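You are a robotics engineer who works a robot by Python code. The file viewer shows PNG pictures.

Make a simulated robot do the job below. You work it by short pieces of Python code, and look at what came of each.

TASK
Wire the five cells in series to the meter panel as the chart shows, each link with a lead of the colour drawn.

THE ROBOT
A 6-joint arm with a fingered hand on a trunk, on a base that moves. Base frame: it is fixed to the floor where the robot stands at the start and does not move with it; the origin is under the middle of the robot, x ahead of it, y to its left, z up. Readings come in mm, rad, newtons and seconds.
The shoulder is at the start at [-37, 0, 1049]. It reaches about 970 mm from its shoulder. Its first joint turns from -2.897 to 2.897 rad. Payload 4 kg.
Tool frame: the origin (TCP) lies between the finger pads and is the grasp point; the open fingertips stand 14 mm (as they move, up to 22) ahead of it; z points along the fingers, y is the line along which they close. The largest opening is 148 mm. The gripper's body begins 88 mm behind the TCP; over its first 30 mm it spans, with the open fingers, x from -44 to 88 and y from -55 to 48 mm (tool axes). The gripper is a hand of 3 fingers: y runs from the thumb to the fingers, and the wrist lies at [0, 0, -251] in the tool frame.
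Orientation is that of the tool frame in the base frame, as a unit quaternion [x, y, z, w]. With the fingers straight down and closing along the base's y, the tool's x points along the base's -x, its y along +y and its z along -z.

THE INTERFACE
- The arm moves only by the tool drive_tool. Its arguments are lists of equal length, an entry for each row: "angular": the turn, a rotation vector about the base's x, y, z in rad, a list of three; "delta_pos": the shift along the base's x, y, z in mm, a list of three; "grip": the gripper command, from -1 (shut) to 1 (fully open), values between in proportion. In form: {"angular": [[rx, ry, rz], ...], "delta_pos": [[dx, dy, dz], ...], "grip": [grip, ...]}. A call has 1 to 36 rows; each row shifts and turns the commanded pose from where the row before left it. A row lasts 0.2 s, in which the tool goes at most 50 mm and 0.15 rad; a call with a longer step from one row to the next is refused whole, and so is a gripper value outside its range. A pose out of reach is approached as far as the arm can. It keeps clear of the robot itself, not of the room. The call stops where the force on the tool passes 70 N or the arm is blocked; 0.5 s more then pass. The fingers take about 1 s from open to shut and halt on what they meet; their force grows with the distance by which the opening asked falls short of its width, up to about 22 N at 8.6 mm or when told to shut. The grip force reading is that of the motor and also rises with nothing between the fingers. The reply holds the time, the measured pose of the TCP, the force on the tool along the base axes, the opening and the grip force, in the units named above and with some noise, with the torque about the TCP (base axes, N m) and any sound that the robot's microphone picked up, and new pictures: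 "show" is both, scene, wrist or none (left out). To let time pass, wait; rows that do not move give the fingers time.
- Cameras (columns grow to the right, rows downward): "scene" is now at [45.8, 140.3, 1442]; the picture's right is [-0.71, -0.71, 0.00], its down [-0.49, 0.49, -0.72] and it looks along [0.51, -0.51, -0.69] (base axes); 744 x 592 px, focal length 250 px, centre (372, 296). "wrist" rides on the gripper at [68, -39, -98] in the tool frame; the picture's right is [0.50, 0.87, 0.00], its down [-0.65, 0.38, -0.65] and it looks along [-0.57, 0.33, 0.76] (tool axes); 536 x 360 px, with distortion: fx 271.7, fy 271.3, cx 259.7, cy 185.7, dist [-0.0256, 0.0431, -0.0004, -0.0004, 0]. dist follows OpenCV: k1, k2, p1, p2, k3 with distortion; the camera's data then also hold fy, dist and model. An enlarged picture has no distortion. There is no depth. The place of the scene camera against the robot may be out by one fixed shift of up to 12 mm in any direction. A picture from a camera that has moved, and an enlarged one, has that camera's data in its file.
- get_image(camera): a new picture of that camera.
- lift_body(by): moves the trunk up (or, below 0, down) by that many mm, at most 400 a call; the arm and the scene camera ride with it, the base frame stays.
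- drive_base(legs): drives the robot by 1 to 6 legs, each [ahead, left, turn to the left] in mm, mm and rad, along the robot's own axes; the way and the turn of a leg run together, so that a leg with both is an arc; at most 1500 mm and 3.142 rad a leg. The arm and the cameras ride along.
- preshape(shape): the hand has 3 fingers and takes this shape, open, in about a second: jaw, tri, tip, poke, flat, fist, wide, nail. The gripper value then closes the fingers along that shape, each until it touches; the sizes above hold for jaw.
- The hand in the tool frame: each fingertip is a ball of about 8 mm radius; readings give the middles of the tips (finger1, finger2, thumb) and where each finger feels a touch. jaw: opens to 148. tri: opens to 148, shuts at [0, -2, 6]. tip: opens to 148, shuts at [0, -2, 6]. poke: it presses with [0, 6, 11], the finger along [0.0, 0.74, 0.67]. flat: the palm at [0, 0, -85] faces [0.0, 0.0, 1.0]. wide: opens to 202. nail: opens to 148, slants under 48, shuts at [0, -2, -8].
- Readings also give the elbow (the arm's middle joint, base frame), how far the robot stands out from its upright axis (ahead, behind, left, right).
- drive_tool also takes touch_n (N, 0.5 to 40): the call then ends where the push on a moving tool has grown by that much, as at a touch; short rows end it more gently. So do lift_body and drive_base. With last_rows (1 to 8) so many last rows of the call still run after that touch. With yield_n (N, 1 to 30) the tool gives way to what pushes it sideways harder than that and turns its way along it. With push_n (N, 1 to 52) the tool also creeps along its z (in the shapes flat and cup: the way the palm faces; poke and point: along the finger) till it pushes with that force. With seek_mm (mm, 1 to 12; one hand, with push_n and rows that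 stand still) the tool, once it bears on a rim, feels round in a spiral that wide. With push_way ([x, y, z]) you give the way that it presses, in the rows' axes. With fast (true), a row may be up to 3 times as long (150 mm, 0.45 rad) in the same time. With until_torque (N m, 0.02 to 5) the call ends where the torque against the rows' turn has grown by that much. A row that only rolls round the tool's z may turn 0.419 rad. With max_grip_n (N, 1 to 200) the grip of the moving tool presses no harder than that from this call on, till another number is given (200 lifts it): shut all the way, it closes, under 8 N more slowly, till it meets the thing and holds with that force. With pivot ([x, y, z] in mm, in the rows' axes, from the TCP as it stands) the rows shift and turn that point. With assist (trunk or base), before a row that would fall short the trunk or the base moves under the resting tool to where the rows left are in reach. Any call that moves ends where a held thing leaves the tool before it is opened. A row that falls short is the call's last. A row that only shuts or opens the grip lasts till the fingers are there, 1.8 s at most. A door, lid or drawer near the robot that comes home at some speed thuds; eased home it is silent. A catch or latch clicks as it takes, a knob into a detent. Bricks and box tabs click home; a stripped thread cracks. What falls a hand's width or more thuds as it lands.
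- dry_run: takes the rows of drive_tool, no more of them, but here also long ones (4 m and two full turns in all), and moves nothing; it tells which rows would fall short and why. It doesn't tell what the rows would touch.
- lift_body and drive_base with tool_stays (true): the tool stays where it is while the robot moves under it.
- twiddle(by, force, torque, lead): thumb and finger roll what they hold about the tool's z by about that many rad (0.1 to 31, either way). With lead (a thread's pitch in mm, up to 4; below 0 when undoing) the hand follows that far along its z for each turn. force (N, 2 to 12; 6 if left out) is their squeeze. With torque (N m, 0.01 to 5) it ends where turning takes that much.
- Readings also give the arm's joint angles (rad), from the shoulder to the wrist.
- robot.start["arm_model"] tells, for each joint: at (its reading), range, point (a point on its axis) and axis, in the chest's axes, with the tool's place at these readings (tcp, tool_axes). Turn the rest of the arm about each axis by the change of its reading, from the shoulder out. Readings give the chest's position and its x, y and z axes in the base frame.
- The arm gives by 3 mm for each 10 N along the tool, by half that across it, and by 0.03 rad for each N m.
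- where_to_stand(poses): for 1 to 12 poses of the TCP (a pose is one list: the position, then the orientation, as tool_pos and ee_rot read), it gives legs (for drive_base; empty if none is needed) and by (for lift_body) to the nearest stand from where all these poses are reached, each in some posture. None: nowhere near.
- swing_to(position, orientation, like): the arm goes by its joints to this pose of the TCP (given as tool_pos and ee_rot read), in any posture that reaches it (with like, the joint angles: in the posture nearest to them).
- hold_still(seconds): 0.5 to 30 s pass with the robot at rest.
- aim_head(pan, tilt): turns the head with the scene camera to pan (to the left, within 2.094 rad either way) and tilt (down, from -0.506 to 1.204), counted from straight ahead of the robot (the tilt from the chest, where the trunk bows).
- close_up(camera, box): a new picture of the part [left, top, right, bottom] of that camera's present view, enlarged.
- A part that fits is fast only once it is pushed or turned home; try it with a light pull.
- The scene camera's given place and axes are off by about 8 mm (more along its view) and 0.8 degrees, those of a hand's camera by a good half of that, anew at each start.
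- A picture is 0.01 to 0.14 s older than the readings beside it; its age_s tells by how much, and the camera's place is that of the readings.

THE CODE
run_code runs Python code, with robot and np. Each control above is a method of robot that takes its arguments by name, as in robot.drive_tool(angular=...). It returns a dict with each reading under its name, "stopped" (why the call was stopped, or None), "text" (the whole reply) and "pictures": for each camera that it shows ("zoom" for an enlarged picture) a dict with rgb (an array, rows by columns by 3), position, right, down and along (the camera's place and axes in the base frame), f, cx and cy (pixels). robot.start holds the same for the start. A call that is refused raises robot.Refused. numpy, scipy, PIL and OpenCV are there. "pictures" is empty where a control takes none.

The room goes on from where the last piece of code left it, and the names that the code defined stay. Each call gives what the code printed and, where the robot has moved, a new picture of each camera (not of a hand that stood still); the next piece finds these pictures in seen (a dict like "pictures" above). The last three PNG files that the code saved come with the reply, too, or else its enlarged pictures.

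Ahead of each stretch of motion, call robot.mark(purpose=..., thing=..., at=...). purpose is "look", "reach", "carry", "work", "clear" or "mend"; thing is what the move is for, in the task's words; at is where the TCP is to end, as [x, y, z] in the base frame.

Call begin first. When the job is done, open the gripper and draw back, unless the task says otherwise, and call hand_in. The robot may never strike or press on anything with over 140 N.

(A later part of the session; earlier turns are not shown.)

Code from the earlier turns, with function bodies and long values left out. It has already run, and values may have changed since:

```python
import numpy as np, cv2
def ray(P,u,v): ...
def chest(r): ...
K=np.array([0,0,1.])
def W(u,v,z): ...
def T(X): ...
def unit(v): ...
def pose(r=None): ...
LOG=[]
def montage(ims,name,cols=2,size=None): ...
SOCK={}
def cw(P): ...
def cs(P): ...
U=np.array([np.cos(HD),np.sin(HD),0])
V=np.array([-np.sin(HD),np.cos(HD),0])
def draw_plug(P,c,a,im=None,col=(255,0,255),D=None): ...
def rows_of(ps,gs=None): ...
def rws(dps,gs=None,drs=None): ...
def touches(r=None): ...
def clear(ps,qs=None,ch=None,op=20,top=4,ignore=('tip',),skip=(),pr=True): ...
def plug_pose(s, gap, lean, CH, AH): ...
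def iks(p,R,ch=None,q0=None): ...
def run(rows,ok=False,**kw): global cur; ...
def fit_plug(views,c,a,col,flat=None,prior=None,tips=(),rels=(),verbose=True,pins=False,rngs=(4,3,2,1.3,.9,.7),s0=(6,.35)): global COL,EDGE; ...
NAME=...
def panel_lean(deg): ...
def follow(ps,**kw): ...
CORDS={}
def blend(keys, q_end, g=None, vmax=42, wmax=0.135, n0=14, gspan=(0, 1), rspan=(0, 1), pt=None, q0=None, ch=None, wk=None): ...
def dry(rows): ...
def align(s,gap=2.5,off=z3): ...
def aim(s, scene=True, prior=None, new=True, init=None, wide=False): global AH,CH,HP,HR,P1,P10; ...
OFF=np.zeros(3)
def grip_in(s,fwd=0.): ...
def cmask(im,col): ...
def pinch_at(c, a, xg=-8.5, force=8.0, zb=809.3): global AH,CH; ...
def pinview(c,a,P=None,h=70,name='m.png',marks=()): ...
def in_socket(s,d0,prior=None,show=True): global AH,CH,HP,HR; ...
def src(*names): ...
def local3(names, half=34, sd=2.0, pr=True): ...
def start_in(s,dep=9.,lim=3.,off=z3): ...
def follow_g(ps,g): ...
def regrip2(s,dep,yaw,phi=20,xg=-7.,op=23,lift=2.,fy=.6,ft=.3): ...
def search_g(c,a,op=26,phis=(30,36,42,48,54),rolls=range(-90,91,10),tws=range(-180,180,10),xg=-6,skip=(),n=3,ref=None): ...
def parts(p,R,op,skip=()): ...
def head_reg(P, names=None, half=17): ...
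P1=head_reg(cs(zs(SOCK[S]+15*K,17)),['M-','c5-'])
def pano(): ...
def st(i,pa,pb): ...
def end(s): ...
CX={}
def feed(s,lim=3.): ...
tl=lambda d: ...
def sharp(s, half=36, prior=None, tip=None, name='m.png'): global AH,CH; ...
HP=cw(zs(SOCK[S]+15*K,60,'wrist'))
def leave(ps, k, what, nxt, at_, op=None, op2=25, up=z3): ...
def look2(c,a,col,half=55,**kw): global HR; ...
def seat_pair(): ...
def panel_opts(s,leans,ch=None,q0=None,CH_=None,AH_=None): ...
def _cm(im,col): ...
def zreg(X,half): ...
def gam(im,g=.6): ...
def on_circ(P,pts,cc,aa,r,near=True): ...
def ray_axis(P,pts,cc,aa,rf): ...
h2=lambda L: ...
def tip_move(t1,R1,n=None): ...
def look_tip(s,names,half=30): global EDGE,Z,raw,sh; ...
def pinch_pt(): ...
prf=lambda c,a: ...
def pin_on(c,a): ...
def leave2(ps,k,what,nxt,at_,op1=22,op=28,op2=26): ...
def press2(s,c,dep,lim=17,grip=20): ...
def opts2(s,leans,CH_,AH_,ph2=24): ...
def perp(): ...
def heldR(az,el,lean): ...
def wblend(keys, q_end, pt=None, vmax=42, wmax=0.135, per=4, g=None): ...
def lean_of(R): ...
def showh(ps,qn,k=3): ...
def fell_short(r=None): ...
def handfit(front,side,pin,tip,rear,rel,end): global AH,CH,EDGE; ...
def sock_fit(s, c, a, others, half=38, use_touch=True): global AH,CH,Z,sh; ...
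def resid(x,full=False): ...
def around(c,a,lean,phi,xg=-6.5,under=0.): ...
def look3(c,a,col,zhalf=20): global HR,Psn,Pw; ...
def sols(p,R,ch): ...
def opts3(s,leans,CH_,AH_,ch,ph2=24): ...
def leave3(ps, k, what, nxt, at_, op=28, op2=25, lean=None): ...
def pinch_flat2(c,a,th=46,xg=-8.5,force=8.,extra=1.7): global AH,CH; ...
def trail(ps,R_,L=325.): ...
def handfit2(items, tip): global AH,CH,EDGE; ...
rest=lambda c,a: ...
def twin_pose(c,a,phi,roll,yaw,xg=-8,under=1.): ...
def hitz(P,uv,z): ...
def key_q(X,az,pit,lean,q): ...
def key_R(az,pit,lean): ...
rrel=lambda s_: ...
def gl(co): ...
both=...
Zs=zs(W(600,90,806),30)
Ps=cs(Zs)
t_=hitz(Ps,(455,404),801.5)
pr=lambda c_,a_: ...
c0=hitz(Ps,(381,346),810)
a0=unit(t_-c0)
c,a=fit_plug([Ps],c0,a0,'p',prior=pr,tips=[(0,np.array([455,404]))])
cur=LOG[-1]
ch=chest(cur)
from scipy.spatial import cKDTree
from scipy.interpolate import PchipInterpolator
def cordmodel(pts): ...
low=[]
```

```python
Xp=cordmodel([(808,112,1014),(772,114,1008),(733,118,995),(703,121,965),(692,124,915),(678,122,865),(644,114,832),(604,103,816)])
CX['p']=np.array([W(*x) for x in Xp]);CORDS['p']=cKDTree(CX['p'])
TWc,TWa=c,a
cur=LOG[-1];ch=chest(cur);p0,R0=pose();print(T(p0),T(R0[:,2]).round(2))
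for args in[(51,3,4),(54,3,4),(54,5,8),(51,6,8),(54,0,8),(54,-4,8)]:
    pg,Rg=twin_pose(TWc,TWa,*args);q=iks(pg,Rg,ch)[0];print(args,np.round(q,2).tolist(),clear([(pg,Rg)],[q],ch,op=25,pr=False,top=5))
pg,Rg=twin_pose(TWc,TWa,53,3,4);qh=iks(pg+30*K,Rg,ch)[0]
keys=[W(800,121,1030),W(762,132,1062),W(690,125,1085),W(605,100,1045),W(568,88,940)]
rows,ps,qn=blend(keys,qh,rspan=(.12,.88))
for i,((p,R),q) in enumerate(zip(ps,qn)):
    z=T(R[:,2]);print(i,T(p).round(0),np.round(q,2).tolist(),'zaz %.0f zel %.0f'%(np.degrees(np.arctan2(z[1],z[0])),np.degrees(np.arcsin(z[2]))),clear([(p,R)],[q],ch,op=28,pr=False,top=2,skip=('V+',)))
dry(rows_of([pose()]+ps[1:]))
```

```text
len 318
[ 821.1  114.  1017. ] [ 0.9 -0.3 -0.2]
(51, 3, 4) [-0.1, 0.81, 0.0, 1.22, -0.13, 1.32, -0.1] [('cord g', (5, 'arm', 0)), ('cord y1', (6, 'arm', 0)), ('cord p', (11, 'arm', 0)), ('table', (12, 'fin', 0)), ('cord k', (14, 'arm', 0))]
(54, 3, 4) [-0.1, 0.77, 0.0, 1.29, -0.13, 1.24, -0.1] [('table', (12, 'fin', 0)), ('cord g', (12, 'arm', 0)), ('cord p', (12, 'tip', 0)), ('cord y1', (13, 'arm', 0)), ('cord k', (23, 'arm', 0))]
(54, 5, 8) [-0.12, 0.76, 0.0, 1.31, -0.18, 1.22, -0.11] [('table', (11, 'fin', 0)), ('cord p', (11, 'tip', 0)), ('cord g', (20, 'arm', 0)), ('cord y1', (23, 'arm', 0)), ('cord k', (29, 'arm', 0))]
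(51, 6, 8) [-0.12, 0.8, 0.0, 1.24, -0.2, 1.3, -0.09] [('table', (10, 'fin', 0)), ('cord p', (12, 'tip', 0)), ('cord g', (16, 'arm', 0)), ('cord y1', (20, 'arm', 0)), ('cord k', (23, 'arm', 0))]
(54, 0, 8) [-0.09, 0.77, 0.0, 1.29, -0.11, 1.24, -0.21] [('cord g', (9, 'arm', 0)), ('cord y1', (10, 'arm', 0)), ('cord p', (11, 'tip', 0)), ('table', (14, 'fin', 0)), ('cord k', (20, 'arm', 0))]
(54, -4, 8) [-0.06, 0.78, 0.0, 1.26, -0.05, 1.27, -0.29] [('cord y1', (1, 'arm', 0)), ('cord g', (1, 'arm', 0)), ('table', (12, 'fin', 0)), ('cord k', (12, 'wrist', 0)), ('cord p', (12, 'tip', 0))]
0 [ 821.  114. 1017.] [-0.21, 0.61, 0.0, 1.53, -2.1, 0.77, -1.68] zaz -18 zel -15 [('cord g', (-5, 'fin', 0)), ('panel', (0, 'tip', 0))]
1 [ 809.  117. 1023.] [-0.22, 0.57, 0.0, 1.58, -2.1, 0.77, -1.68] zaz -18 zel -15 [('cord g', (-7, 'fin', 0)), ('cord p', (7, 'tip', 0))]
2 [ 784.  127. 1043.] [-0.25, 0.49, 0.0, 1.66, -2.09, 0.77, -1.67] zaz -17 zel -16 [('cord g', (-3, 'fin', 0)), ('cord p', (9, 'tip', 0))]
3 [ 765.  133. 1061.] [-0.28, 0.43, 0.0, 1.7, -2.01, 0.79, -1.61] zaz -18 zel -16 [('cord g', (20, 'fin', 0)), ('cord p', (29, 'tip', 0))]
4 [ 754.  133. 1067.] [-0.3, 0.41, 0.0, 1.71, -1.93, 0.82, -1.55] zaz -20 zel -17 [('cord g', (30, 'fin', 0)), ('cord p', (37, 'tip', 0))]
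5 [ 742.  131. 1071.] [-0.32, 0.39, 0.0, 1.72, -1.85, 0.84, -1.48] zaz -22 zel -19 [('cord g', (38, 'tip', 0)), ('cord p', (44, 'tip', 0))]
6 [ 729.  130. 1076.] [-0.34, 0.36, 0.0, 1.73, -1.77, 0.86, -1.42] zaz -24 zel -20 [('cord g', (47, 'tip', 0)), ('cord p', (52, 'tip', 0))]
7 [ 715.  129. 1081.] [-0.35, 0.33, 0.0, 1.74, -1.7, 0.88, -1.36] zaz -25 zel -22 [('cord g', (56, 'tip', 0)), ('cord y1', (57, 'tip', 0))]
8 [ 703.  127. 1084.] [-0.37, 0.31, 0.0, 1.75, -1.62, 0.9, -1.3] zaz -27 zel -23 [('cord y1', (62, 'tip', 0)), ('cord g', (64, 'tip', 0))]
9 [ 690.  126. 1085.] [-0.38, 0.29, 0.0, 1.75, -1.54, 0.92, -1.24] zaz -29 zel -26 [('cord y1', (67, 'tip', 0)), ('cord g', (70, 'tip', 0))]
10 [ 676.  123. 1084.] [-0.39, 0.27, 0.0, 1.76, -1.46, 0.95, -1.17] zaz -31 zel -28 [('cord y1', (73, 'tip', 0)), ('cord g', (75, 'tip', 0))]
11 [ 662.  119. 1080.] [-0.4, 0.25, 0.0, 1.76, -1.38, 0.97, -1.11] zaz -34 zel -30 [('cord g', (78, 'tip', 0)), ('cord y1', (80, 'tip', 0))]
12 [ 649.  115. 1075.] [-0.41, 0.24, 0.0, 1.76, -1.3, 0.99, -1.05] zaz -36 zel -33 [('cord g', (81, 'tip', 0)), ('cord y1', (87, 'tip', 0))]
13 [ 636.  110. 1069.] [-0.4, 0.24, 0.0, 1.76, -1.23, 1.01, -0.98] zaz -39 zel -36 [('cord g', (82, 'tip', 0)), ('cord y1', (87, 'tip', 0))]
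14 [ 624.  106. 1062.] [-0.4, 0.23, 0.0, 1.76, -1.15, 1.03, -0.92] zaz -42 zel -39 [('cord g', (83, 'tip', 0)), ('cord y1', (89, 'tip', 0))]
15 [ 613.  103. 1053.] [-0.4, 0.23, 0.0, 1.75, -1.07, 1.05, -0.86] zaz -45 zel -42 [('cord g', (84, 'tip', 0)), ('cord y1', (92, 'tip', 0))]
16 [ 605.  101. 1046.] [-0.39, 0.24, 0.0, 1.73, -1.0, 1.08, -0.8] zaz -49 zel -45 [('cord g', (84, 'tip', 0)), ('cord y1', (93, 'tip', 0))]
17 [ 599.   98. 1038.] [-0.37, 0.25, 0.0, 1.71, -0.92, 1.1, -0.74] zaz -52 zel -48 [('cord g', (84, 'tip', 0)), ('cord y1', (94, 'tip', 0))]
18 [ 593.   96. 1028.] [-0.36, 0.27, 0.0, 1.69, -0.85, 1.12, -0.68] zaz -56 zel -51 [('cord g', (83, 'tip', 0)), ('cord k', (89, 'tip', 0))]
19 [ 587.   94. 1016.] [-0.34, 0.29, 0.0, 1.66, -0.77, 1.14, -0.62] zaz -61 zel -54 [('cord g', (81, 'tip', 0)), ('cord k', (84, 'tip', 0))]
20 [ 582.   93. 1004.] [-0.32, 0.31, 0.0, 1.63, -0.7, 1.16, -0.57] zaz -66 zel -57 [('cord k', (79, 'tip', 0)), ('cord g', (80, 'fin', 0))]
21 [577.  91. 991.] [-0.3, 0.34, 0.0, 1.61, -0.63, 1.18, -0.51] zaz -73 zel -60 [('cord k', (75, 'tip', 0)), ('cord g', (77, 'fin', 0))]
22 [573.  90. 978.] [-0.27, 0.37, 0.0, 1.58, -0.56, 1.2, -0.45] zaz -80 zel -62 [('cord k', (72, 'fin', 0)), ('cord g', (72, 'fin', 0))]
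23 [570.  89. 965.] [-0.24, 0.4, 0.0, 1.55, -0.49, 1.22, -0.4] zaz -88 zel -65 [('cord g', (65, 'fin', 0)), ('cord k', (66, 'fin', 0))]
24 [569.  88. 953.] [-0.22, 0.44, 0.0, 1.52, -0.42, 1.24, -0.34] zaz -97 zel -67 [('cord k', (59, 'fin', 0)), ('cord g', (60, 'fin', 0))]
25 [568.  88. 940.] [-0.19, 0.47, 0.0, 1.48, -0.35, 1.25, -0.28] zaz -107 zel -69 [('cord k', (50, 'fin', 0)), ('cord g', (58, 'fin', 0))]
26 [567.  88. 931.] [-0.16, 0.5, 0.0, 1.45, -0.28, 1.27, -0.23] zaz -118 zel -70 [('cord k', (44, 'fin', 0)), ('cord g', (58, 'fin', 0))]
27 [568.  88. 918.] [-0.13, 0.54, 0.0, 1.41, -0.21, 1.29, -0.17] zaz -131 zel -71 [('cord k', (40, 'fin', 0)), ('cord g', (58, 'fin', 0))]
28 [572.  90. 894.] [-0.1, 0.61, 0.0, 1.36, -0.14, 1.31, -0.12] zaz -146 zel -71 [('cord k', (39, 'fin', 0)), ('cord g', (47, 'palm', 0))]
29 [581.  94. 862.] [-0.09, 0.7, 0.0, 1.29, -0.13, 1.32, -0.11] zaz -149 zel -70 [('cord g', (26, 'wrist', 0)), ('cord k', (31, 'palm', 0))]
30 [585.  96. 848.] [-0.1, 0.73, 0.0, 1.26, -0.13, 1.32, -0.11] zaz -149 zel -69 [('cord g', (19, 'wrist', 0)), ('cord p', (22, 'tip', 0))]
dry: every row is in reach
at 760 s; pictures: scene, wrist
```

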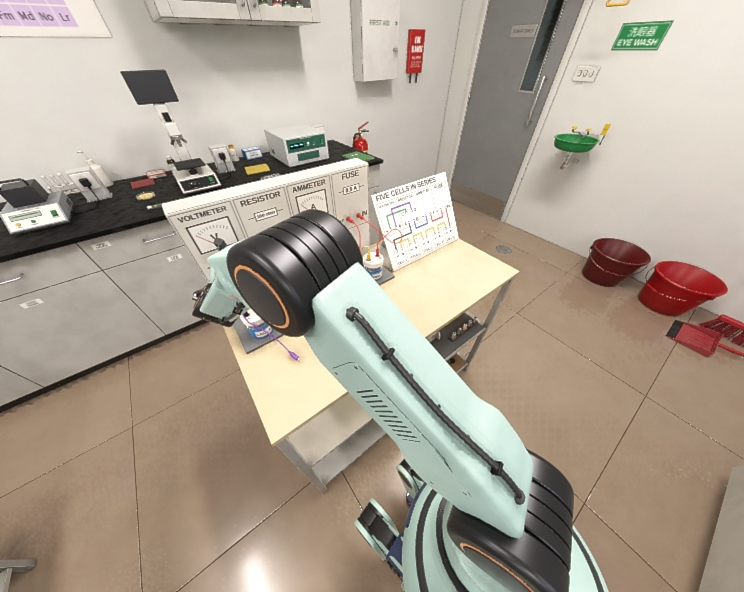

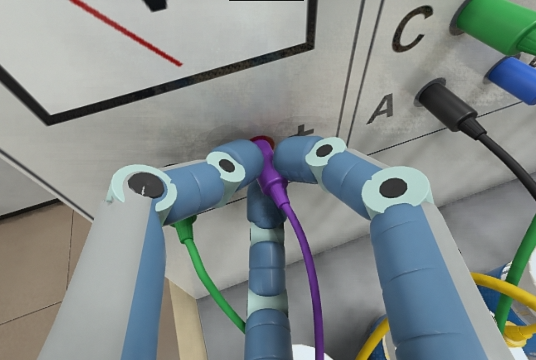

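```python
cur=LOG[-1]
leave3(ps,3,'purple plug in V+','other plug of the purple lead',pg,op=28,op2=26)
print(fell_short())
c,a=look3(TWc,TWa,'p')
```

```text
t 761.4 | uvz [ 820.9  113.8 1016.7] F [0.8 0.8 0.5] w 21.1 gf 0.1 q [-0.21, 0.61, 0.0, 1.53, -2.1, 0.77, -1.69] 
    stops so far 1
   tipsW [array([ 822.6,   95.2, 1021.4]), array([822.8, 114.7, 996.6]), array([ 833.6,  126. , 1025.1])] touchW []
t 762.9 | uvz [ 766.6  132.6 1060.8] F [-0.6 -0.4 -0.1] w 27.4 gf 0.1 q [-0.28, 0.43, 0.0, 1.7, -2.01, 0.79, -1.6] 
    stops so far 1
t 768.8 | uvz [582.6  96.5 846.5] F [ 0.4 -0.6 -0.1] w 25.2 gf 0.1 q [-0.1, 0.73, 0.0, 1.28, -0.12, 1.31, -0.1] 
    stops so far 1
False
fit c [582.5  95.1 808.6] a [-0.88  -0.338 -0.333] n [55, 31] cost 7.7 tipsd 1.05 pins 
az -159 el -19.5
crop at 200 135
in hand c [ 1.04 14.16 35.37] a [ 0.05 -0.77  0.64] phi 50.1 az -87
tips along [-15.1 -16.9   8.2] radial [30.4 29.4 44.7] z [836.  836.7 848. ]
at 769 s; pictures: scene, wrist, m.png
```

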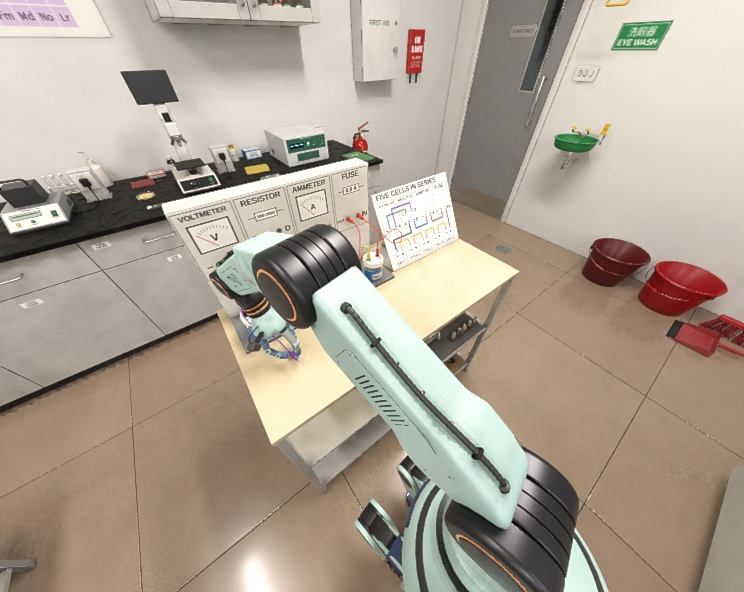

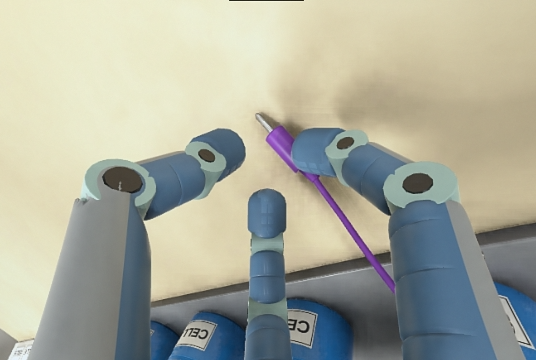

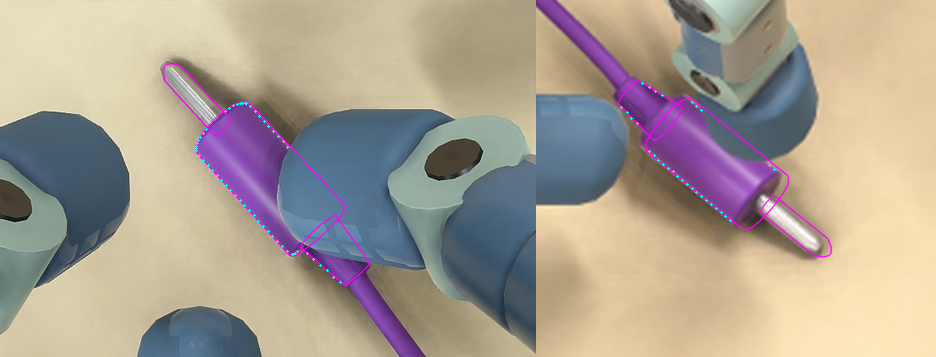

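```python
c=(c+TWc)/2;c[2]=809.6;a=unit(TWa+.3*(a-TWa))
S='D';TOP='th'
robot.mark(purpose='reach',thing='other plug of the purple lead',at=[float(x) for x in pg])
pinch_at(c,a,xg=-11.5,zb=810)
```

```text
t 770.9 | uvz [588.   97.4 817.7] F [0.1 1.3 5.3] w 26.1 gf 0.0 q [-0.09, 0.79, 0.0, 1.25, -0.12, 1.27, -0.1] 
    stops so far 1
   tipsW [array([588. , 116.1, 809.5]), array([602.9,  83.6, 809.9]), array([568. ,  88.7, 818.9])] touchW [array([588.7, 112.7, 799.6]), None, None]
t 771.9 | uvz [587.6  97.  815.3] F [-0.8 -1.4  9.4] w 22.3 gf 5.2 q [-0.1, 0.8, 0.0, 1.24, -0.13, 1.28, -0.1] 
    stops so far 1
   tipsW [array([586.5, 109.4, 808.4]), array([597. ,  86.5, 810. ]), array([571.3,  89.6, 816.4])] touchW [array([588.5, 104.7, 807.2]), array([595.5,  92.7, 811.6]), array([571.8,  91.8, 811.6])]
[[12.1, 5.8, 4.6], [-13.1, 6.3, 3.9], [-0.5, -17.1, 5.3]] [[7.1, 6.3, 5.9], [-6.9, 6.7, 1.8], [1.5, -14.2, 9.3]]
at 772 s; pictures: scene, wrist
```

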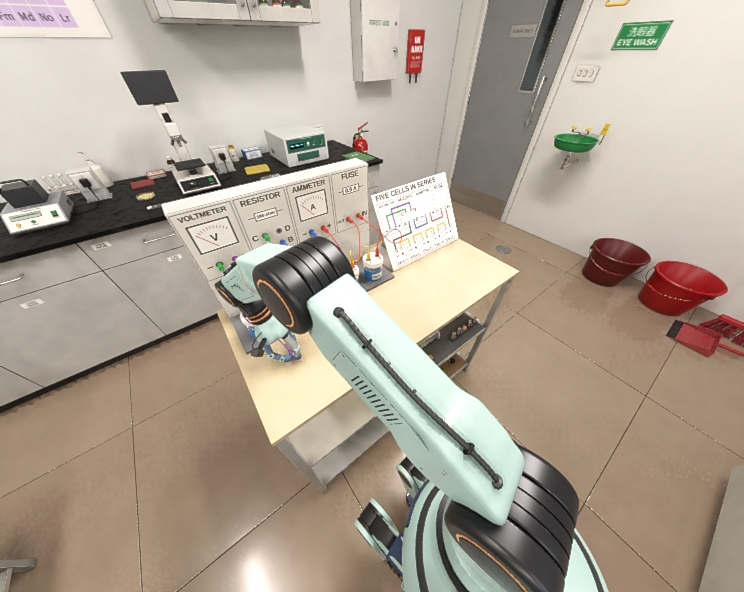

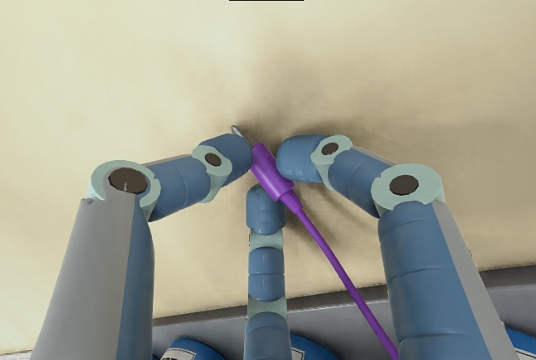

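```python
robot.mark(purpose='carry',thing='purple plug to socket D',at=[float(x) for x in SOCK['D']-45*U])
run(rws([x*K for x in(.8,1.2,2,3.5,6,9,10)]),ok=True);touches();print(cur['touch'],cur['fingertips'])
p,R=pose();CH,AH=np.array([0,-1.5,10.]),unit([0,-.52,.85])
c,a=aim(None,scene=False,prior=both(),wide=True);perp()
```

```text
t 773.8 | uvz [587.   97.8 845.4] F [-0.5  0.5 -1.2] w 18.6 gf 5.2 q [-0.1, 0.74, 0.0, 1.25, -0.12, 1.32, -0.1] 
    stops so far 1
   tipsW [array([585. , 110.8, 838.9]), array([595.2,  88.9, 840.3]), array([574.1,  92.2, 846.4])] touchW [array([586.5, 104.7, 839.9]), array([594.3,  93.6, 841. ]), array([576.6,  94.2, 840.6])]
[[6.8, 3.9, 4.1], [-6.5, 6.4, 2.6], [0.9, -8.6, 8.3]] [[13.0, 5.1, 4.4], [-11.2, 5.8, 3.8], [-0.2, -13.5, 4.0]]
fit c [585.1  97.9 836.9] a [-0.746 -0.313 -0.587] n [46] cost 7.8 tipsd 0.89 pins [(0.1, 3.0)]
in hand c [0.5  0.44 7.71] a [ 0.03 -0.55  0.83] phi 33.6 az -87
    touch x -4.7 r 6.5 ang -95
    touch x -7.8 r 7.1 ang 110
    touch x 5.5 r 7.2 ang 1
spacing 24.2, axis beyond the pair by -2.2
at 774 s; pictures: scene, wrist, m.png
```

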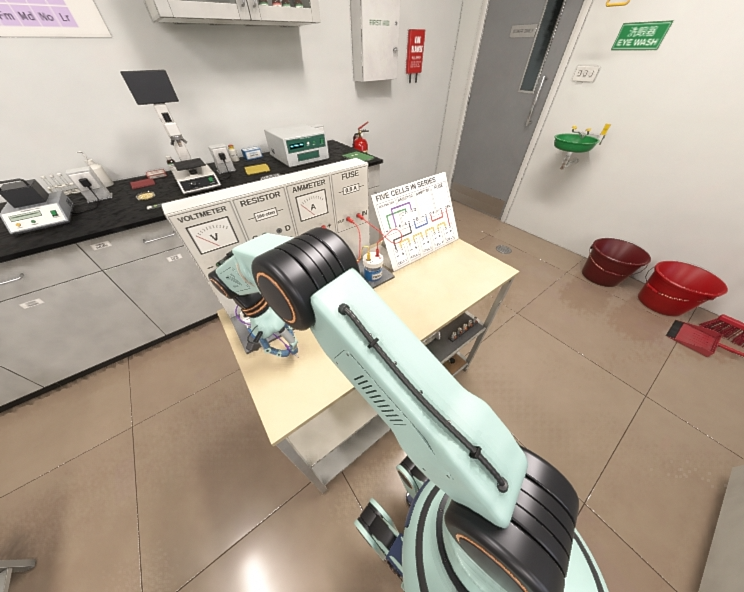

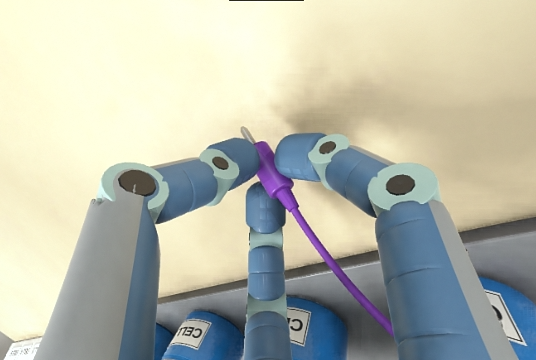

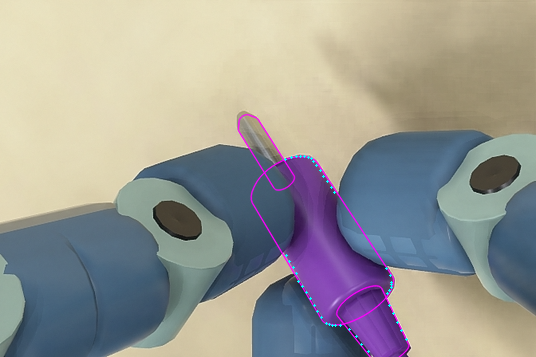

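```python
cur=LOG[-1];ch=chest(cur)
saveP=CORDS.pop('p')
opts3('D',[-35,-20,-8,5,20],CH,AH,ch,28)
```

```text
D -35 [0.36, 0.47, 0.0, 1.51, -1.48, -0.55, -1.26] -> [-1.18, -0.52, -1.55] err 0.000 min q6 0.52
D -35 [0.36, 0.47, 0.0, 1.51, 1.67, 0.55, 1.88] -> [1.97, 0.52, 1.59] err 0.000 min q6 0.52
     [('panel', (8, 'tip', 0)), ('plug B', (16, 'tip', 0)), ('plug C', (16, 'fin', 0))] [('panel', (2, 'tip', 0)), ('plug C', (8, 'fin', 0)), ('plug B', (10, 'tip', 0))]
D -20 [0.3, 0.43, 0.0, 1.51, -1.62, -0.35, -1.32] -> [-1.15, -0.35, -1.78] err 0.000 min q6 0.34
D -20 [0.3, 0.43, 0.0, 1.51, 1.52, 0.35, 1.83] -> [1.99, 0.35, 1.37] err 0.000 min q6 0.34
     [('panel', (8, 'tip', 0)), ('plug C', (12, 'fin', 0)), ('cord g', (13, 'fin', 0))] [('panel', (2, 'tip', 0)), ('plug C', (5, 'fin', 0)), ('cord g', (7, 'fin', 0))]
D -8 [0.24, 0.41, 0.0, 1.52, -1.81, -0.19, -1.29] -> [-0.98, -0.21, -2.11] err 0.000 min q6 0.18
D -8 [0.24, 0.41, 0.0, 1.52, 1.33, 0.19, 1.86] -> [2.16, 0.21, 1.03] err 0.000 min q6 0.18
     [('panel', (8, 'tip', 0)), ('plug C', (11, 'fin', 0)), ('cord g', (11, 'fin', 0))] [('panel', (2, 'tip', 0)), ('plug C', (5, 'fin', 0)), ('cord g', (6, 'fin', 0))]
D 5 [0.18, 0.4, 0.0, 1.53, 0.13, 0.05, 2.88] -> [2.86, 0.12, 0.03] err 0.127 min q6 0.01
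     [('panel', (8, 'tip', 0)), ('cord g', (10, 'fin', 0)), ('plug C', (11, 'fin', 0))] [('panel', (2, 'tip', 0)), ('cord g', (6, 'fin', 0)), ('plug C', (8, 'fin', 0))]
D 20 [0.11, 0.41, 0.0, 1.54, -1.54, 0.2, -1.92] -> [-2.34, 0.22, -1.13] err 0.000 min q6 0.19
D 20 [0.11, 0.41, 0.0, 1.54, 1.61, -0.2, 1.22] -> [0.81, -0.22, 2.01] err 0.000 min q6 0.19
     [('panel', (8, 'tip', 0)), ('cord g', (9, 'fin', 0)), ('plug C', (14, 'fin', 0))] [('panel', (2, 'tip', 0)), ('cord g', (5, 'fin', 0)), ('plug B', (13, 'tip', 0))]
at 774 s; pictures: none, as the robot has not moved
```

```python
pe,Re=plug_pose('D',10,panel_lean(-28),CH,AH);qe=[q for q in iks(pe,Re,ch) if q[4]<0][0];print(np.round(qe,2).tolist())
KK=[((572,95,915),(-.2,1.33,-.15)),((575,88,1005),(-.5,1.25,-.38)),((605,65,1095),(-1.0,1.02,-.78)),((660,22,1140),(-1.45,.6,-1.15)),((715,-22,1125),(-1.58,.05,-1.27)),((762,-35,1085),(-1.58,-.33,-1.28))]
rows,ps,qn=wblend([(W(*k),np.array(w)) for k,w in KK],qe,pt=CH,vmax=32,wmax=.115)
for i,((p,R),q) in enumerate(zip(ps,qn)):
    if i%2==0 or i>len(ps)-4:
        a_=R@AH;X=p+R@CH;print(i,T(X).round(0),np.round(q,2).tolist(),'az %.0f pit %.0f'%(np.degrees(np.arctan2(a_@V,a_@U)),np.degrees(np.arcsin(a_[2]))),'span %.0f'%np.linalg.norm(X-23*a_-SOCK['V+']+36*U),clear([(p,R)],[q],ch,op=18,pr=False,top=2,skip=('D',)))
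print(len(ps),dry(rows_of([pose()]+ps[1:])))
```

```text
[0.34, 0.41, 0.0, 1.57, -1.49, -0.46, -1.36]
0 [585.  97. 838.] [-0.1, 0.74, 0.0, 1.25, -0.12, 1.32, -0.1] az -157 pit -36 span 262 [('cord g', (17, 'wrist', 0)), ('cord k', (25, 'palm', 0))]
2 [576.  96. 874.] [-0.11, 0.65, 0.0, 1.31, -0.15, 1.33, -0.12] az -155 pit -37 span 250 [('cord g', (38, 'palm', 0)), ('cord k', (39, 'fin', 0))]
4 [571.  94. 934.] [-0.15, 0.51, 0.0, 1.39, -0.24, 1.32, -0.18] az -143 pit -39 span 232 [('cord k', (46, 'fin', 0)), ('cord g', (55, 'fin', 0))]
6 [573.  91. 972.] [-0.21, 0.41, 0.0, 1.46, -0.37, 1.29, -0.27] az -127 pit -39 span 226 [('cord g', (70, 'fin', 0)), ('cord k', (71, 'fin', 0))]
8 [ 574.   88. 1003.] [-0.25, 0.33, 0.0, 1.52, -0.49, 1.25, -0.37] az -112 pit -37 span 227 [('cord k', (87, 'tip', 0)), ('cord g', (90, 'fin', 0))]
10 [ 578.   84. 1031.] [-0.29, 0.26, 0.0, 1.59, -0.62, 1.21, -0.47] az -98 pit -33 span 229 [('cord k', (102, 'tip', 0)), ('cord g', (104, 'tip', 0))]
12 [ 586.   78. 1056.] [-0.32, 0.2, 0.0, 1.66, -0.75, 1.15, -0.58] az -85 pit -28 span 230 [('cord y1', (112, 'tip', 0)), ('cord g', (114, 'tip', 0))]
14 [ 595.   72. 1078.] [-0.33, 0.14, 0.0, 1.73, -0.88, 1.09, -0.68] az -74 pit -21 span 231 [('cord y1', (115, 'tip', 0)), ('cord g', (125, 'tip', 0))]
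16 [ 606.   64. 1097.] [-0.33, 0.09, 0.0, 1.79, -1.01, 1.01, -0.79] az -63 pit -15 span 231 [('cord y1', (118, 'tip', 0)), ('cord g', (134, 'tip', 0))]
18 [ 619.   54. 1113.] [-0.31, 0.05, 0.0, 1.86, -1.15, 0.92, -0.9] az -53 pit -8 span 230 [('cord y1', (119, 'tip', 0)), ('cord k', (142, 'tip', 0))]
20 [ 634.   42. 1128.] [-0.26, 0.01, 0.0, 1.91, -1.29, 0.8, -1.01] az -44 pit -2 span 228 [('cord y1', (121, 'tip', 0)), ('cord k', (145, 'tip', 0))]
22 [ 655.   26. 1139.] [-0.17, -0.01, 0.0, 1.94, -1.43, 0.64, -1.13] az -33 pit 2 span 224 [('cord y1', (119, 'tip', 0)), ('cord y2', (141, 'tip', 0))]
24 [ 690.   -6. 1135.] [0.02, 0.01, 0.0, 1.93, -1.55, 0.3, -1.24] az -21 pit 3 span 213 [('cord y2', (108, 'tip', 0)), ('cord y1', (111, 'tip', 0))]
26 [ 730.  -28. 1115.] [0.22, 0.11, 0.0, 1.83, -1.58, -0.09, -1.27] az -11 pit 1 span 196 [('cord y2', (71, 'tip', 0)), ('cord g', (87, 'tip', 0))]
28 [ 774.  -35. 1075.] [0.32, 0.3, 0.0, 1.67, -1.57, -0.38, -1.29] az -2 pit -1 span 168 [('cord y2', (33, 'tip', 0)), ('cord g', (40, 'tip', 0))]
29 [ 796.  -34. 1060.] [0.33, 0.38, 0.0, 1.6, -1.51, -0.45, -1.34] az -0 pit -1 span 157 [('plug C', (23, 'tip', 0)), ('cord g', (24, 'tip', 0))]
30 [ 805.  -33. 1054.] [0.34, 0.41, 0.0, 1.57, -1.49, -0.46, -1.36] az -0 pit -0 span 153 [('plug C', (17, 'tip', 0)), ('plug B', (19, 'tip', 0))]
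dry: every row is in reach
31 True
at 774 s; pictures: scene, wrist
```

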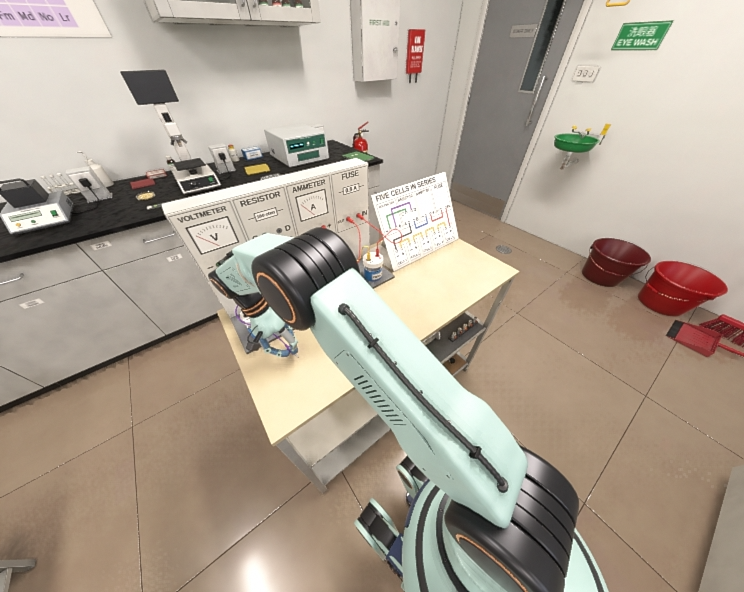

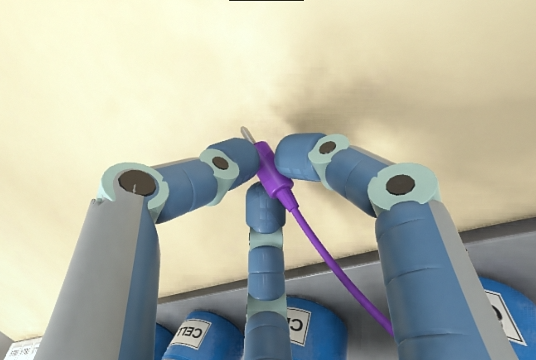

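```python
follow(ps);touches();print(cur['touch'],fell_short())
c,a=aim('D',scene=True,prior=both());perp()
```

```text
t 780.3 | uvz [ 800.2  -38.1 1060.7] F [-0.3  0.8 -0.3] w 18.0 gf 7.8 q [0.34, 0.41, 0.0, 1.57, -1.5, -0.47, -1.35] 
    stops so far 1
   tipsW [array([ 801.3,  -46.5, 1049.4]), array([ 798.7,  -23.2, 1057.7]), array([ 808.4,  -40.6, 1066.9])] touchW [array([ 801.1,  -40.6, 1052.1]), array([ 798.5,  -28.8, 1056.7]), array([ 809. ,  -38.2, 1061.8])]
[[5.9, 5.2, 4.3], [-6.8, 7.1, 3.0], [-0.1, -5.8, 6.8]] False
   holes [('D', [0.34, -0.18], np.float64(1.47))]
   holes [('D', [0.3, 0.02], np.float64(1.21))]
fit c [ 805.8  -35.2 1055. ] a [ 0.999  0.039 -0.003] n [44, 3] cost 5.5 tipsd 0.25 pins [(-0.0, 2.5), (-0.0, 1.7)]
in hand c [-0.59  1.54  8.  ] a [ 0.   -0.54  0.84] phi 32.4 az -90
    touch x -5.1 r 6.6 ang -100
    touch x -7.2 r 6.5 ang 108
    touch x 2.9 r 6.9 ang -4
tip - socket [-9.3 -1.   0.6] tilt 2.1 hand vs reading [-0.2 -0.3 -0.9]
crop at 199 148
spacing 24.9, axis beyond the pair by -2.3
at 780 s; pictures: scene, wrist, m.png
```

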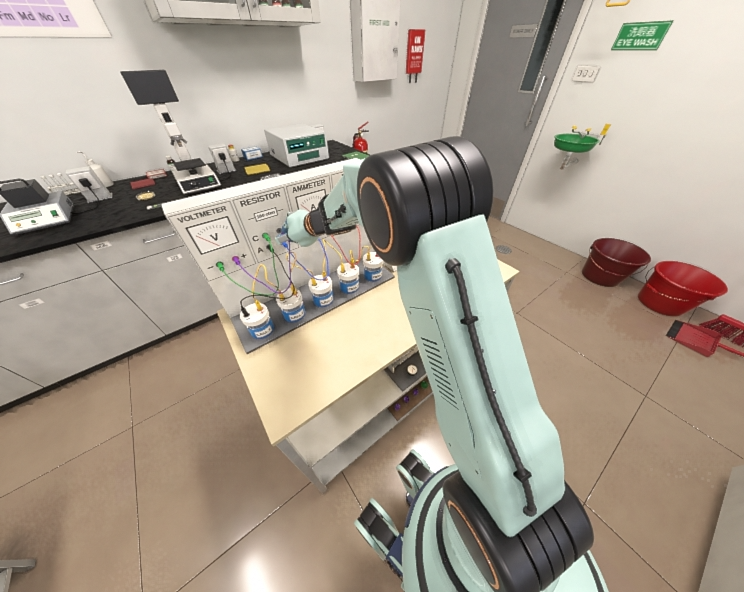

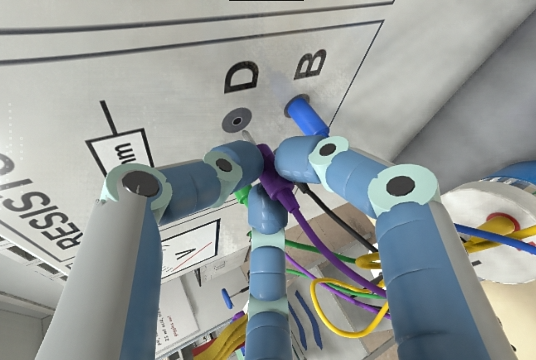

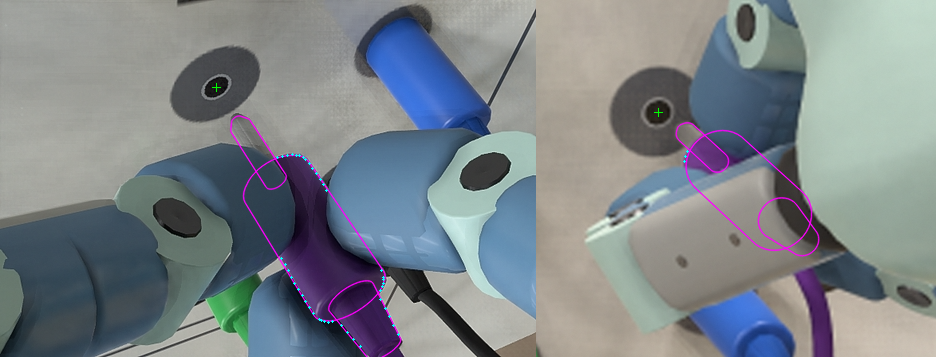

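```python
print('OFF',OFF,NAME['D'])
align(S,2.8);print(cur['touch'],fell_short())
c,a=aim('D',scene=True,prior=both())
pinview(c,a,HP,name='p1.png',marks=[SOCK['D']]);pinview(c,a,P1,name='p2.png',marks=[SOCK['D']])
```

```text
OFF [0. 0. 0.] resistor D
t 781.4 | uvz [ 805.4  -33.4 1058.1] F [0.5 0.2 0. ] w 17.2 gf 5.1 q [0.32, 0.42, 0.0, 1.56, -1.47, -0.42, -1.35] 
    stops so far 1
[[6.0, 5.1, 3.5], [-7.7, 7.2, 3.4], [-0.5, -5.8, 7.9]] False
   holes [('D', [-1.06, -0.3], np.float64(1.34))]
   holes [('D', [-0.06, 0.1], np.float64(0.87))]
fit c [ 811.9  -31.  1053.8] a [ 1.    -0.014 -0.019] n [44, 3] cost 5.2 tipsd 0.18 pins [(0.1, 2.2), (-0.0, 1.7)]
in hand c [-1.05  1.74  8.55] a [ 0.02 -0.53  0.85] phi 31.9 az -88
    touch x -5.9 r 7.2 ang -90
    touch x -7.4 r 6.8 ang 108
    touch x 3.4 r 6.8 ang -2
tip - socket [-3.2  1.7 -1.1] tilt 1.5 hand vs reading [ 0.2 -1.1  0.7]
crop at 198 148
crop 160 56 x4
crop 290 215 x4
at 781 s; pictures: scene, wrist, m.png, p1.png, p2.png
```

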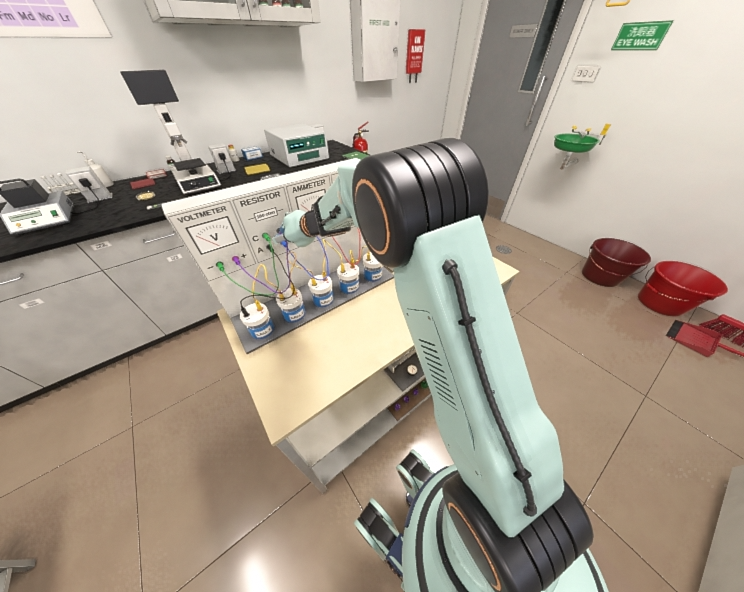

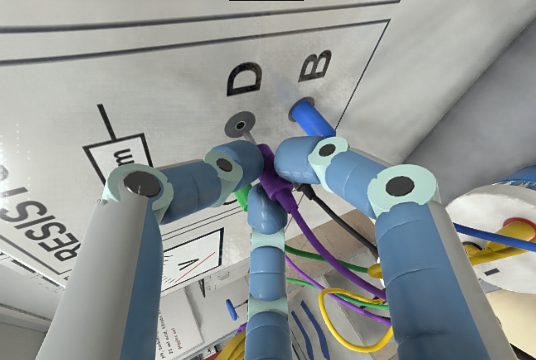

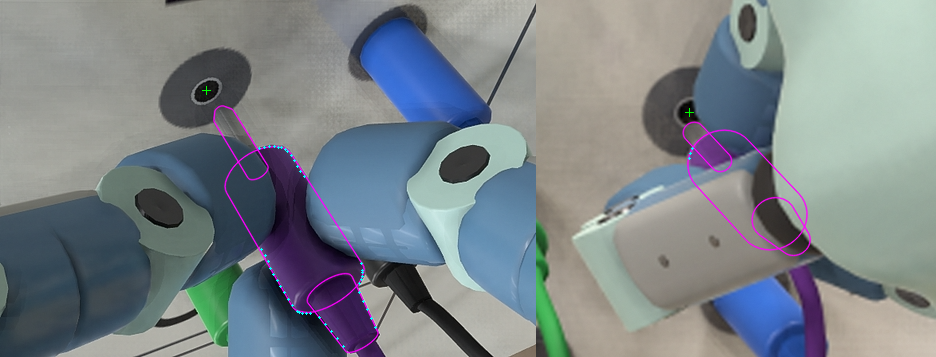

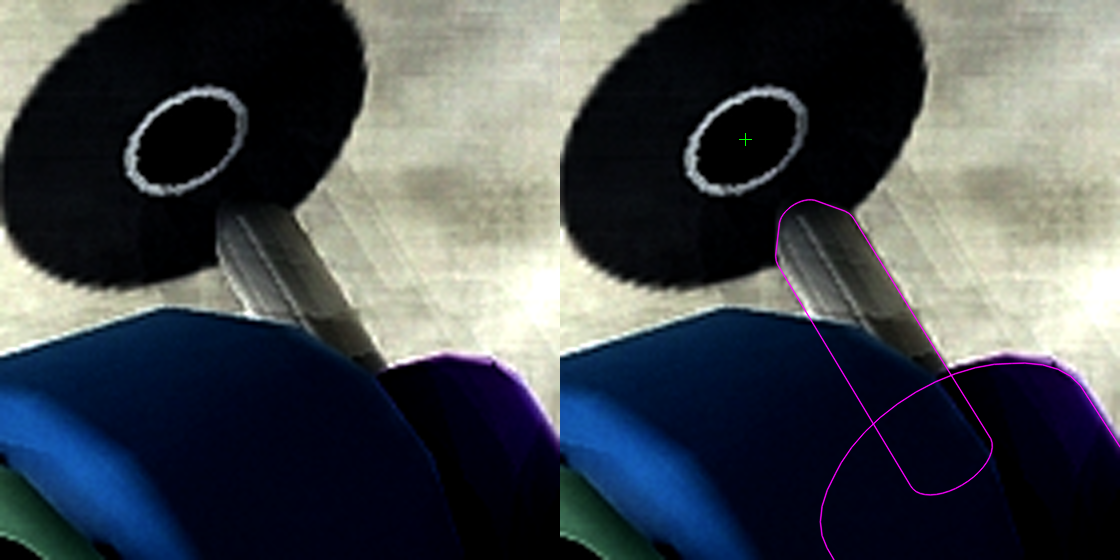

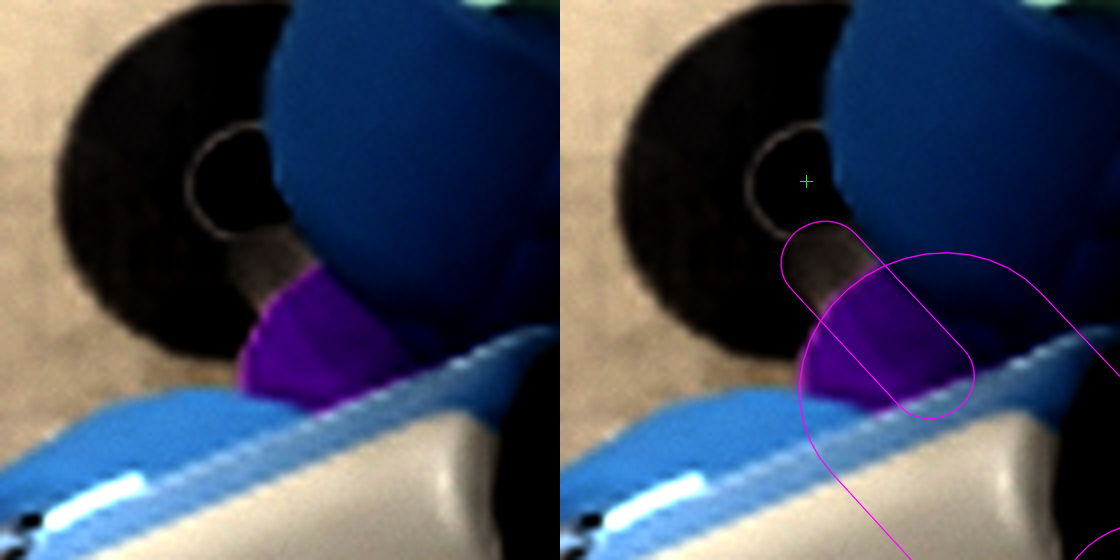

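```python
start_in(S,7,3.);touches();print(cur['touch'])
p,R=pose();c,a=p+R@CH,R@AH
c,a,dep=sock_fit(S,c,a,[])
```

```text
t 783.1 | uvz [ 814.1  -34.1 1059.7] F [-0.7 -0.2  0. ] w 17.3 gf 7.2 q [0.32, 0.44, 0.0, 1.52, -1.51, -0.42, -1.31] STOP: stopped in row 5: the force on the tool changed by as much as was asked; the commanded pos
    stops so far 1
tip [ 5.3  2.1 -0.3]
   tipsW [array([ 815.1,  -41.8, 1049.2]), array([ 813.8,  -19. , 1057.6]), array([ 824.1,  -36.3, 1065.6])] touchW [array([ 815.4,  -36.6, 1051.2]), array([ 813.8,  -25.3, 1057.7]), array([ 823. ,  -34.5, 1061.4])]
[[5.9, 4.9, 4.6], [-7.1, 4.9, 2.7], [-0.4, -6.2, 6.5]]
   ring [-2.3  0.7] score 0.64
fit c [ 820.3  -33.5 1054.3] a [1.    0.017 0.001] n [26] cost 3.4 tipsd 0.35 pins 
in hand c [-0.85  1.07  7.48] a [-0.02 -0.53  0.85] phi 32.2 az -92
    touch x -4.6 r 6.9 ang -106
    touch x -6.0 r 6.4 ang 95
    touch x 3.0 r 6.7 ang -6
depth 5.2 tilt 1.0 centre off [-0.4 -0.1]
at 783 s; pictures: scene, wrist, m.png
```

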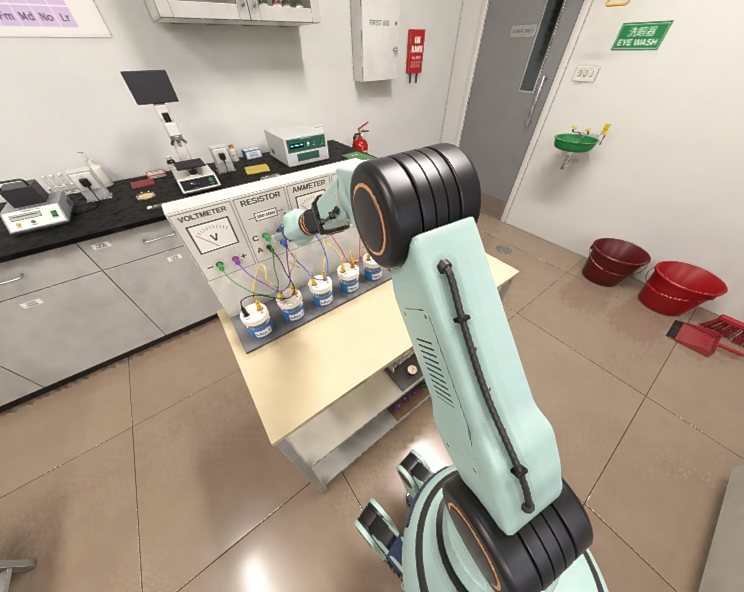

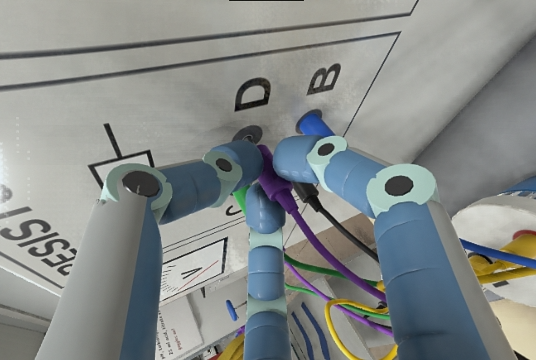

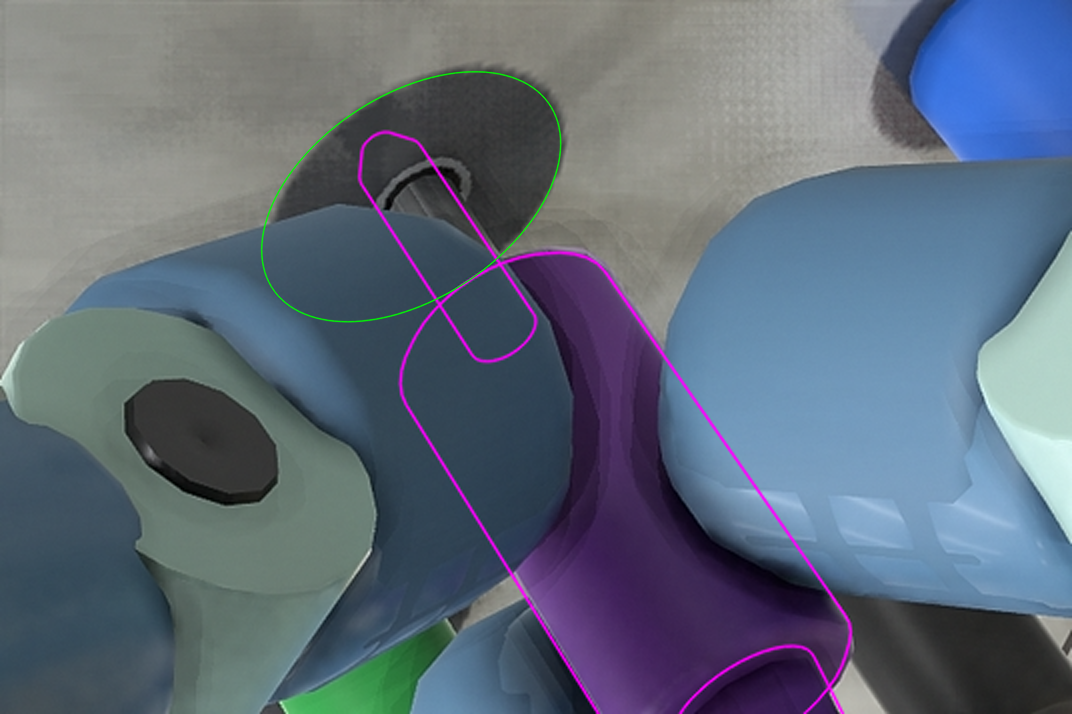

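```python
r=press2(S,c,dep);print([l for l in r['text'].split('\n') if 'heard' in l],cur['touch'])
c,a,dep=in_socket(S,15.5,prior=both())
```

```text
t 785.9 | uvz [ 827.6  -35.7 1060.4] F [-7.3 -1.2  0.2] w 17.3 gf 19.8 q [0.31, 0.47, 0.0, 1.46, -1.57, -0.41, -1.24] STOP: stopped in row 11: the force on the tool changed by as much as was asked; the commanded po
    heard snap
    stops so far 1
   tipsW [array([ 827.8,  -43.6, 1049.7]), array([ 827.2,  -20.8, 1057.9]), array([ 833.7,  -38.1, 1065. ])] touchW [array([ 828. ,  -39.4, 1053.2]), array([ 826.4,  -26.2, 1057.5]), array([ 833.8,  -36.1, 1060.2])]
['heard: snap'] [[6.4, 3.9, 3.0], [-7.3, 6.2, 2.6], [0.5, -3.4, 5.2]]
fit c [ 830.3  -33.4 1054.5] a [ 1.     0.004 -0.011] n [39] cost 4.7 tipsd 0.71 pins 
in hand c [-0.72  2.75  6.54] a [ 0.   -0.53  0.85] phi 31.9 az -90
    touch x -3.6 r 7.2 ang -83
    touch x -5.2 r 6.6 ang 97
    touch x 2.1 r 6.1 ang -12
depth 15.2 tilt 0.6
at 786 s; pictures: scene, wrist, m.png
```

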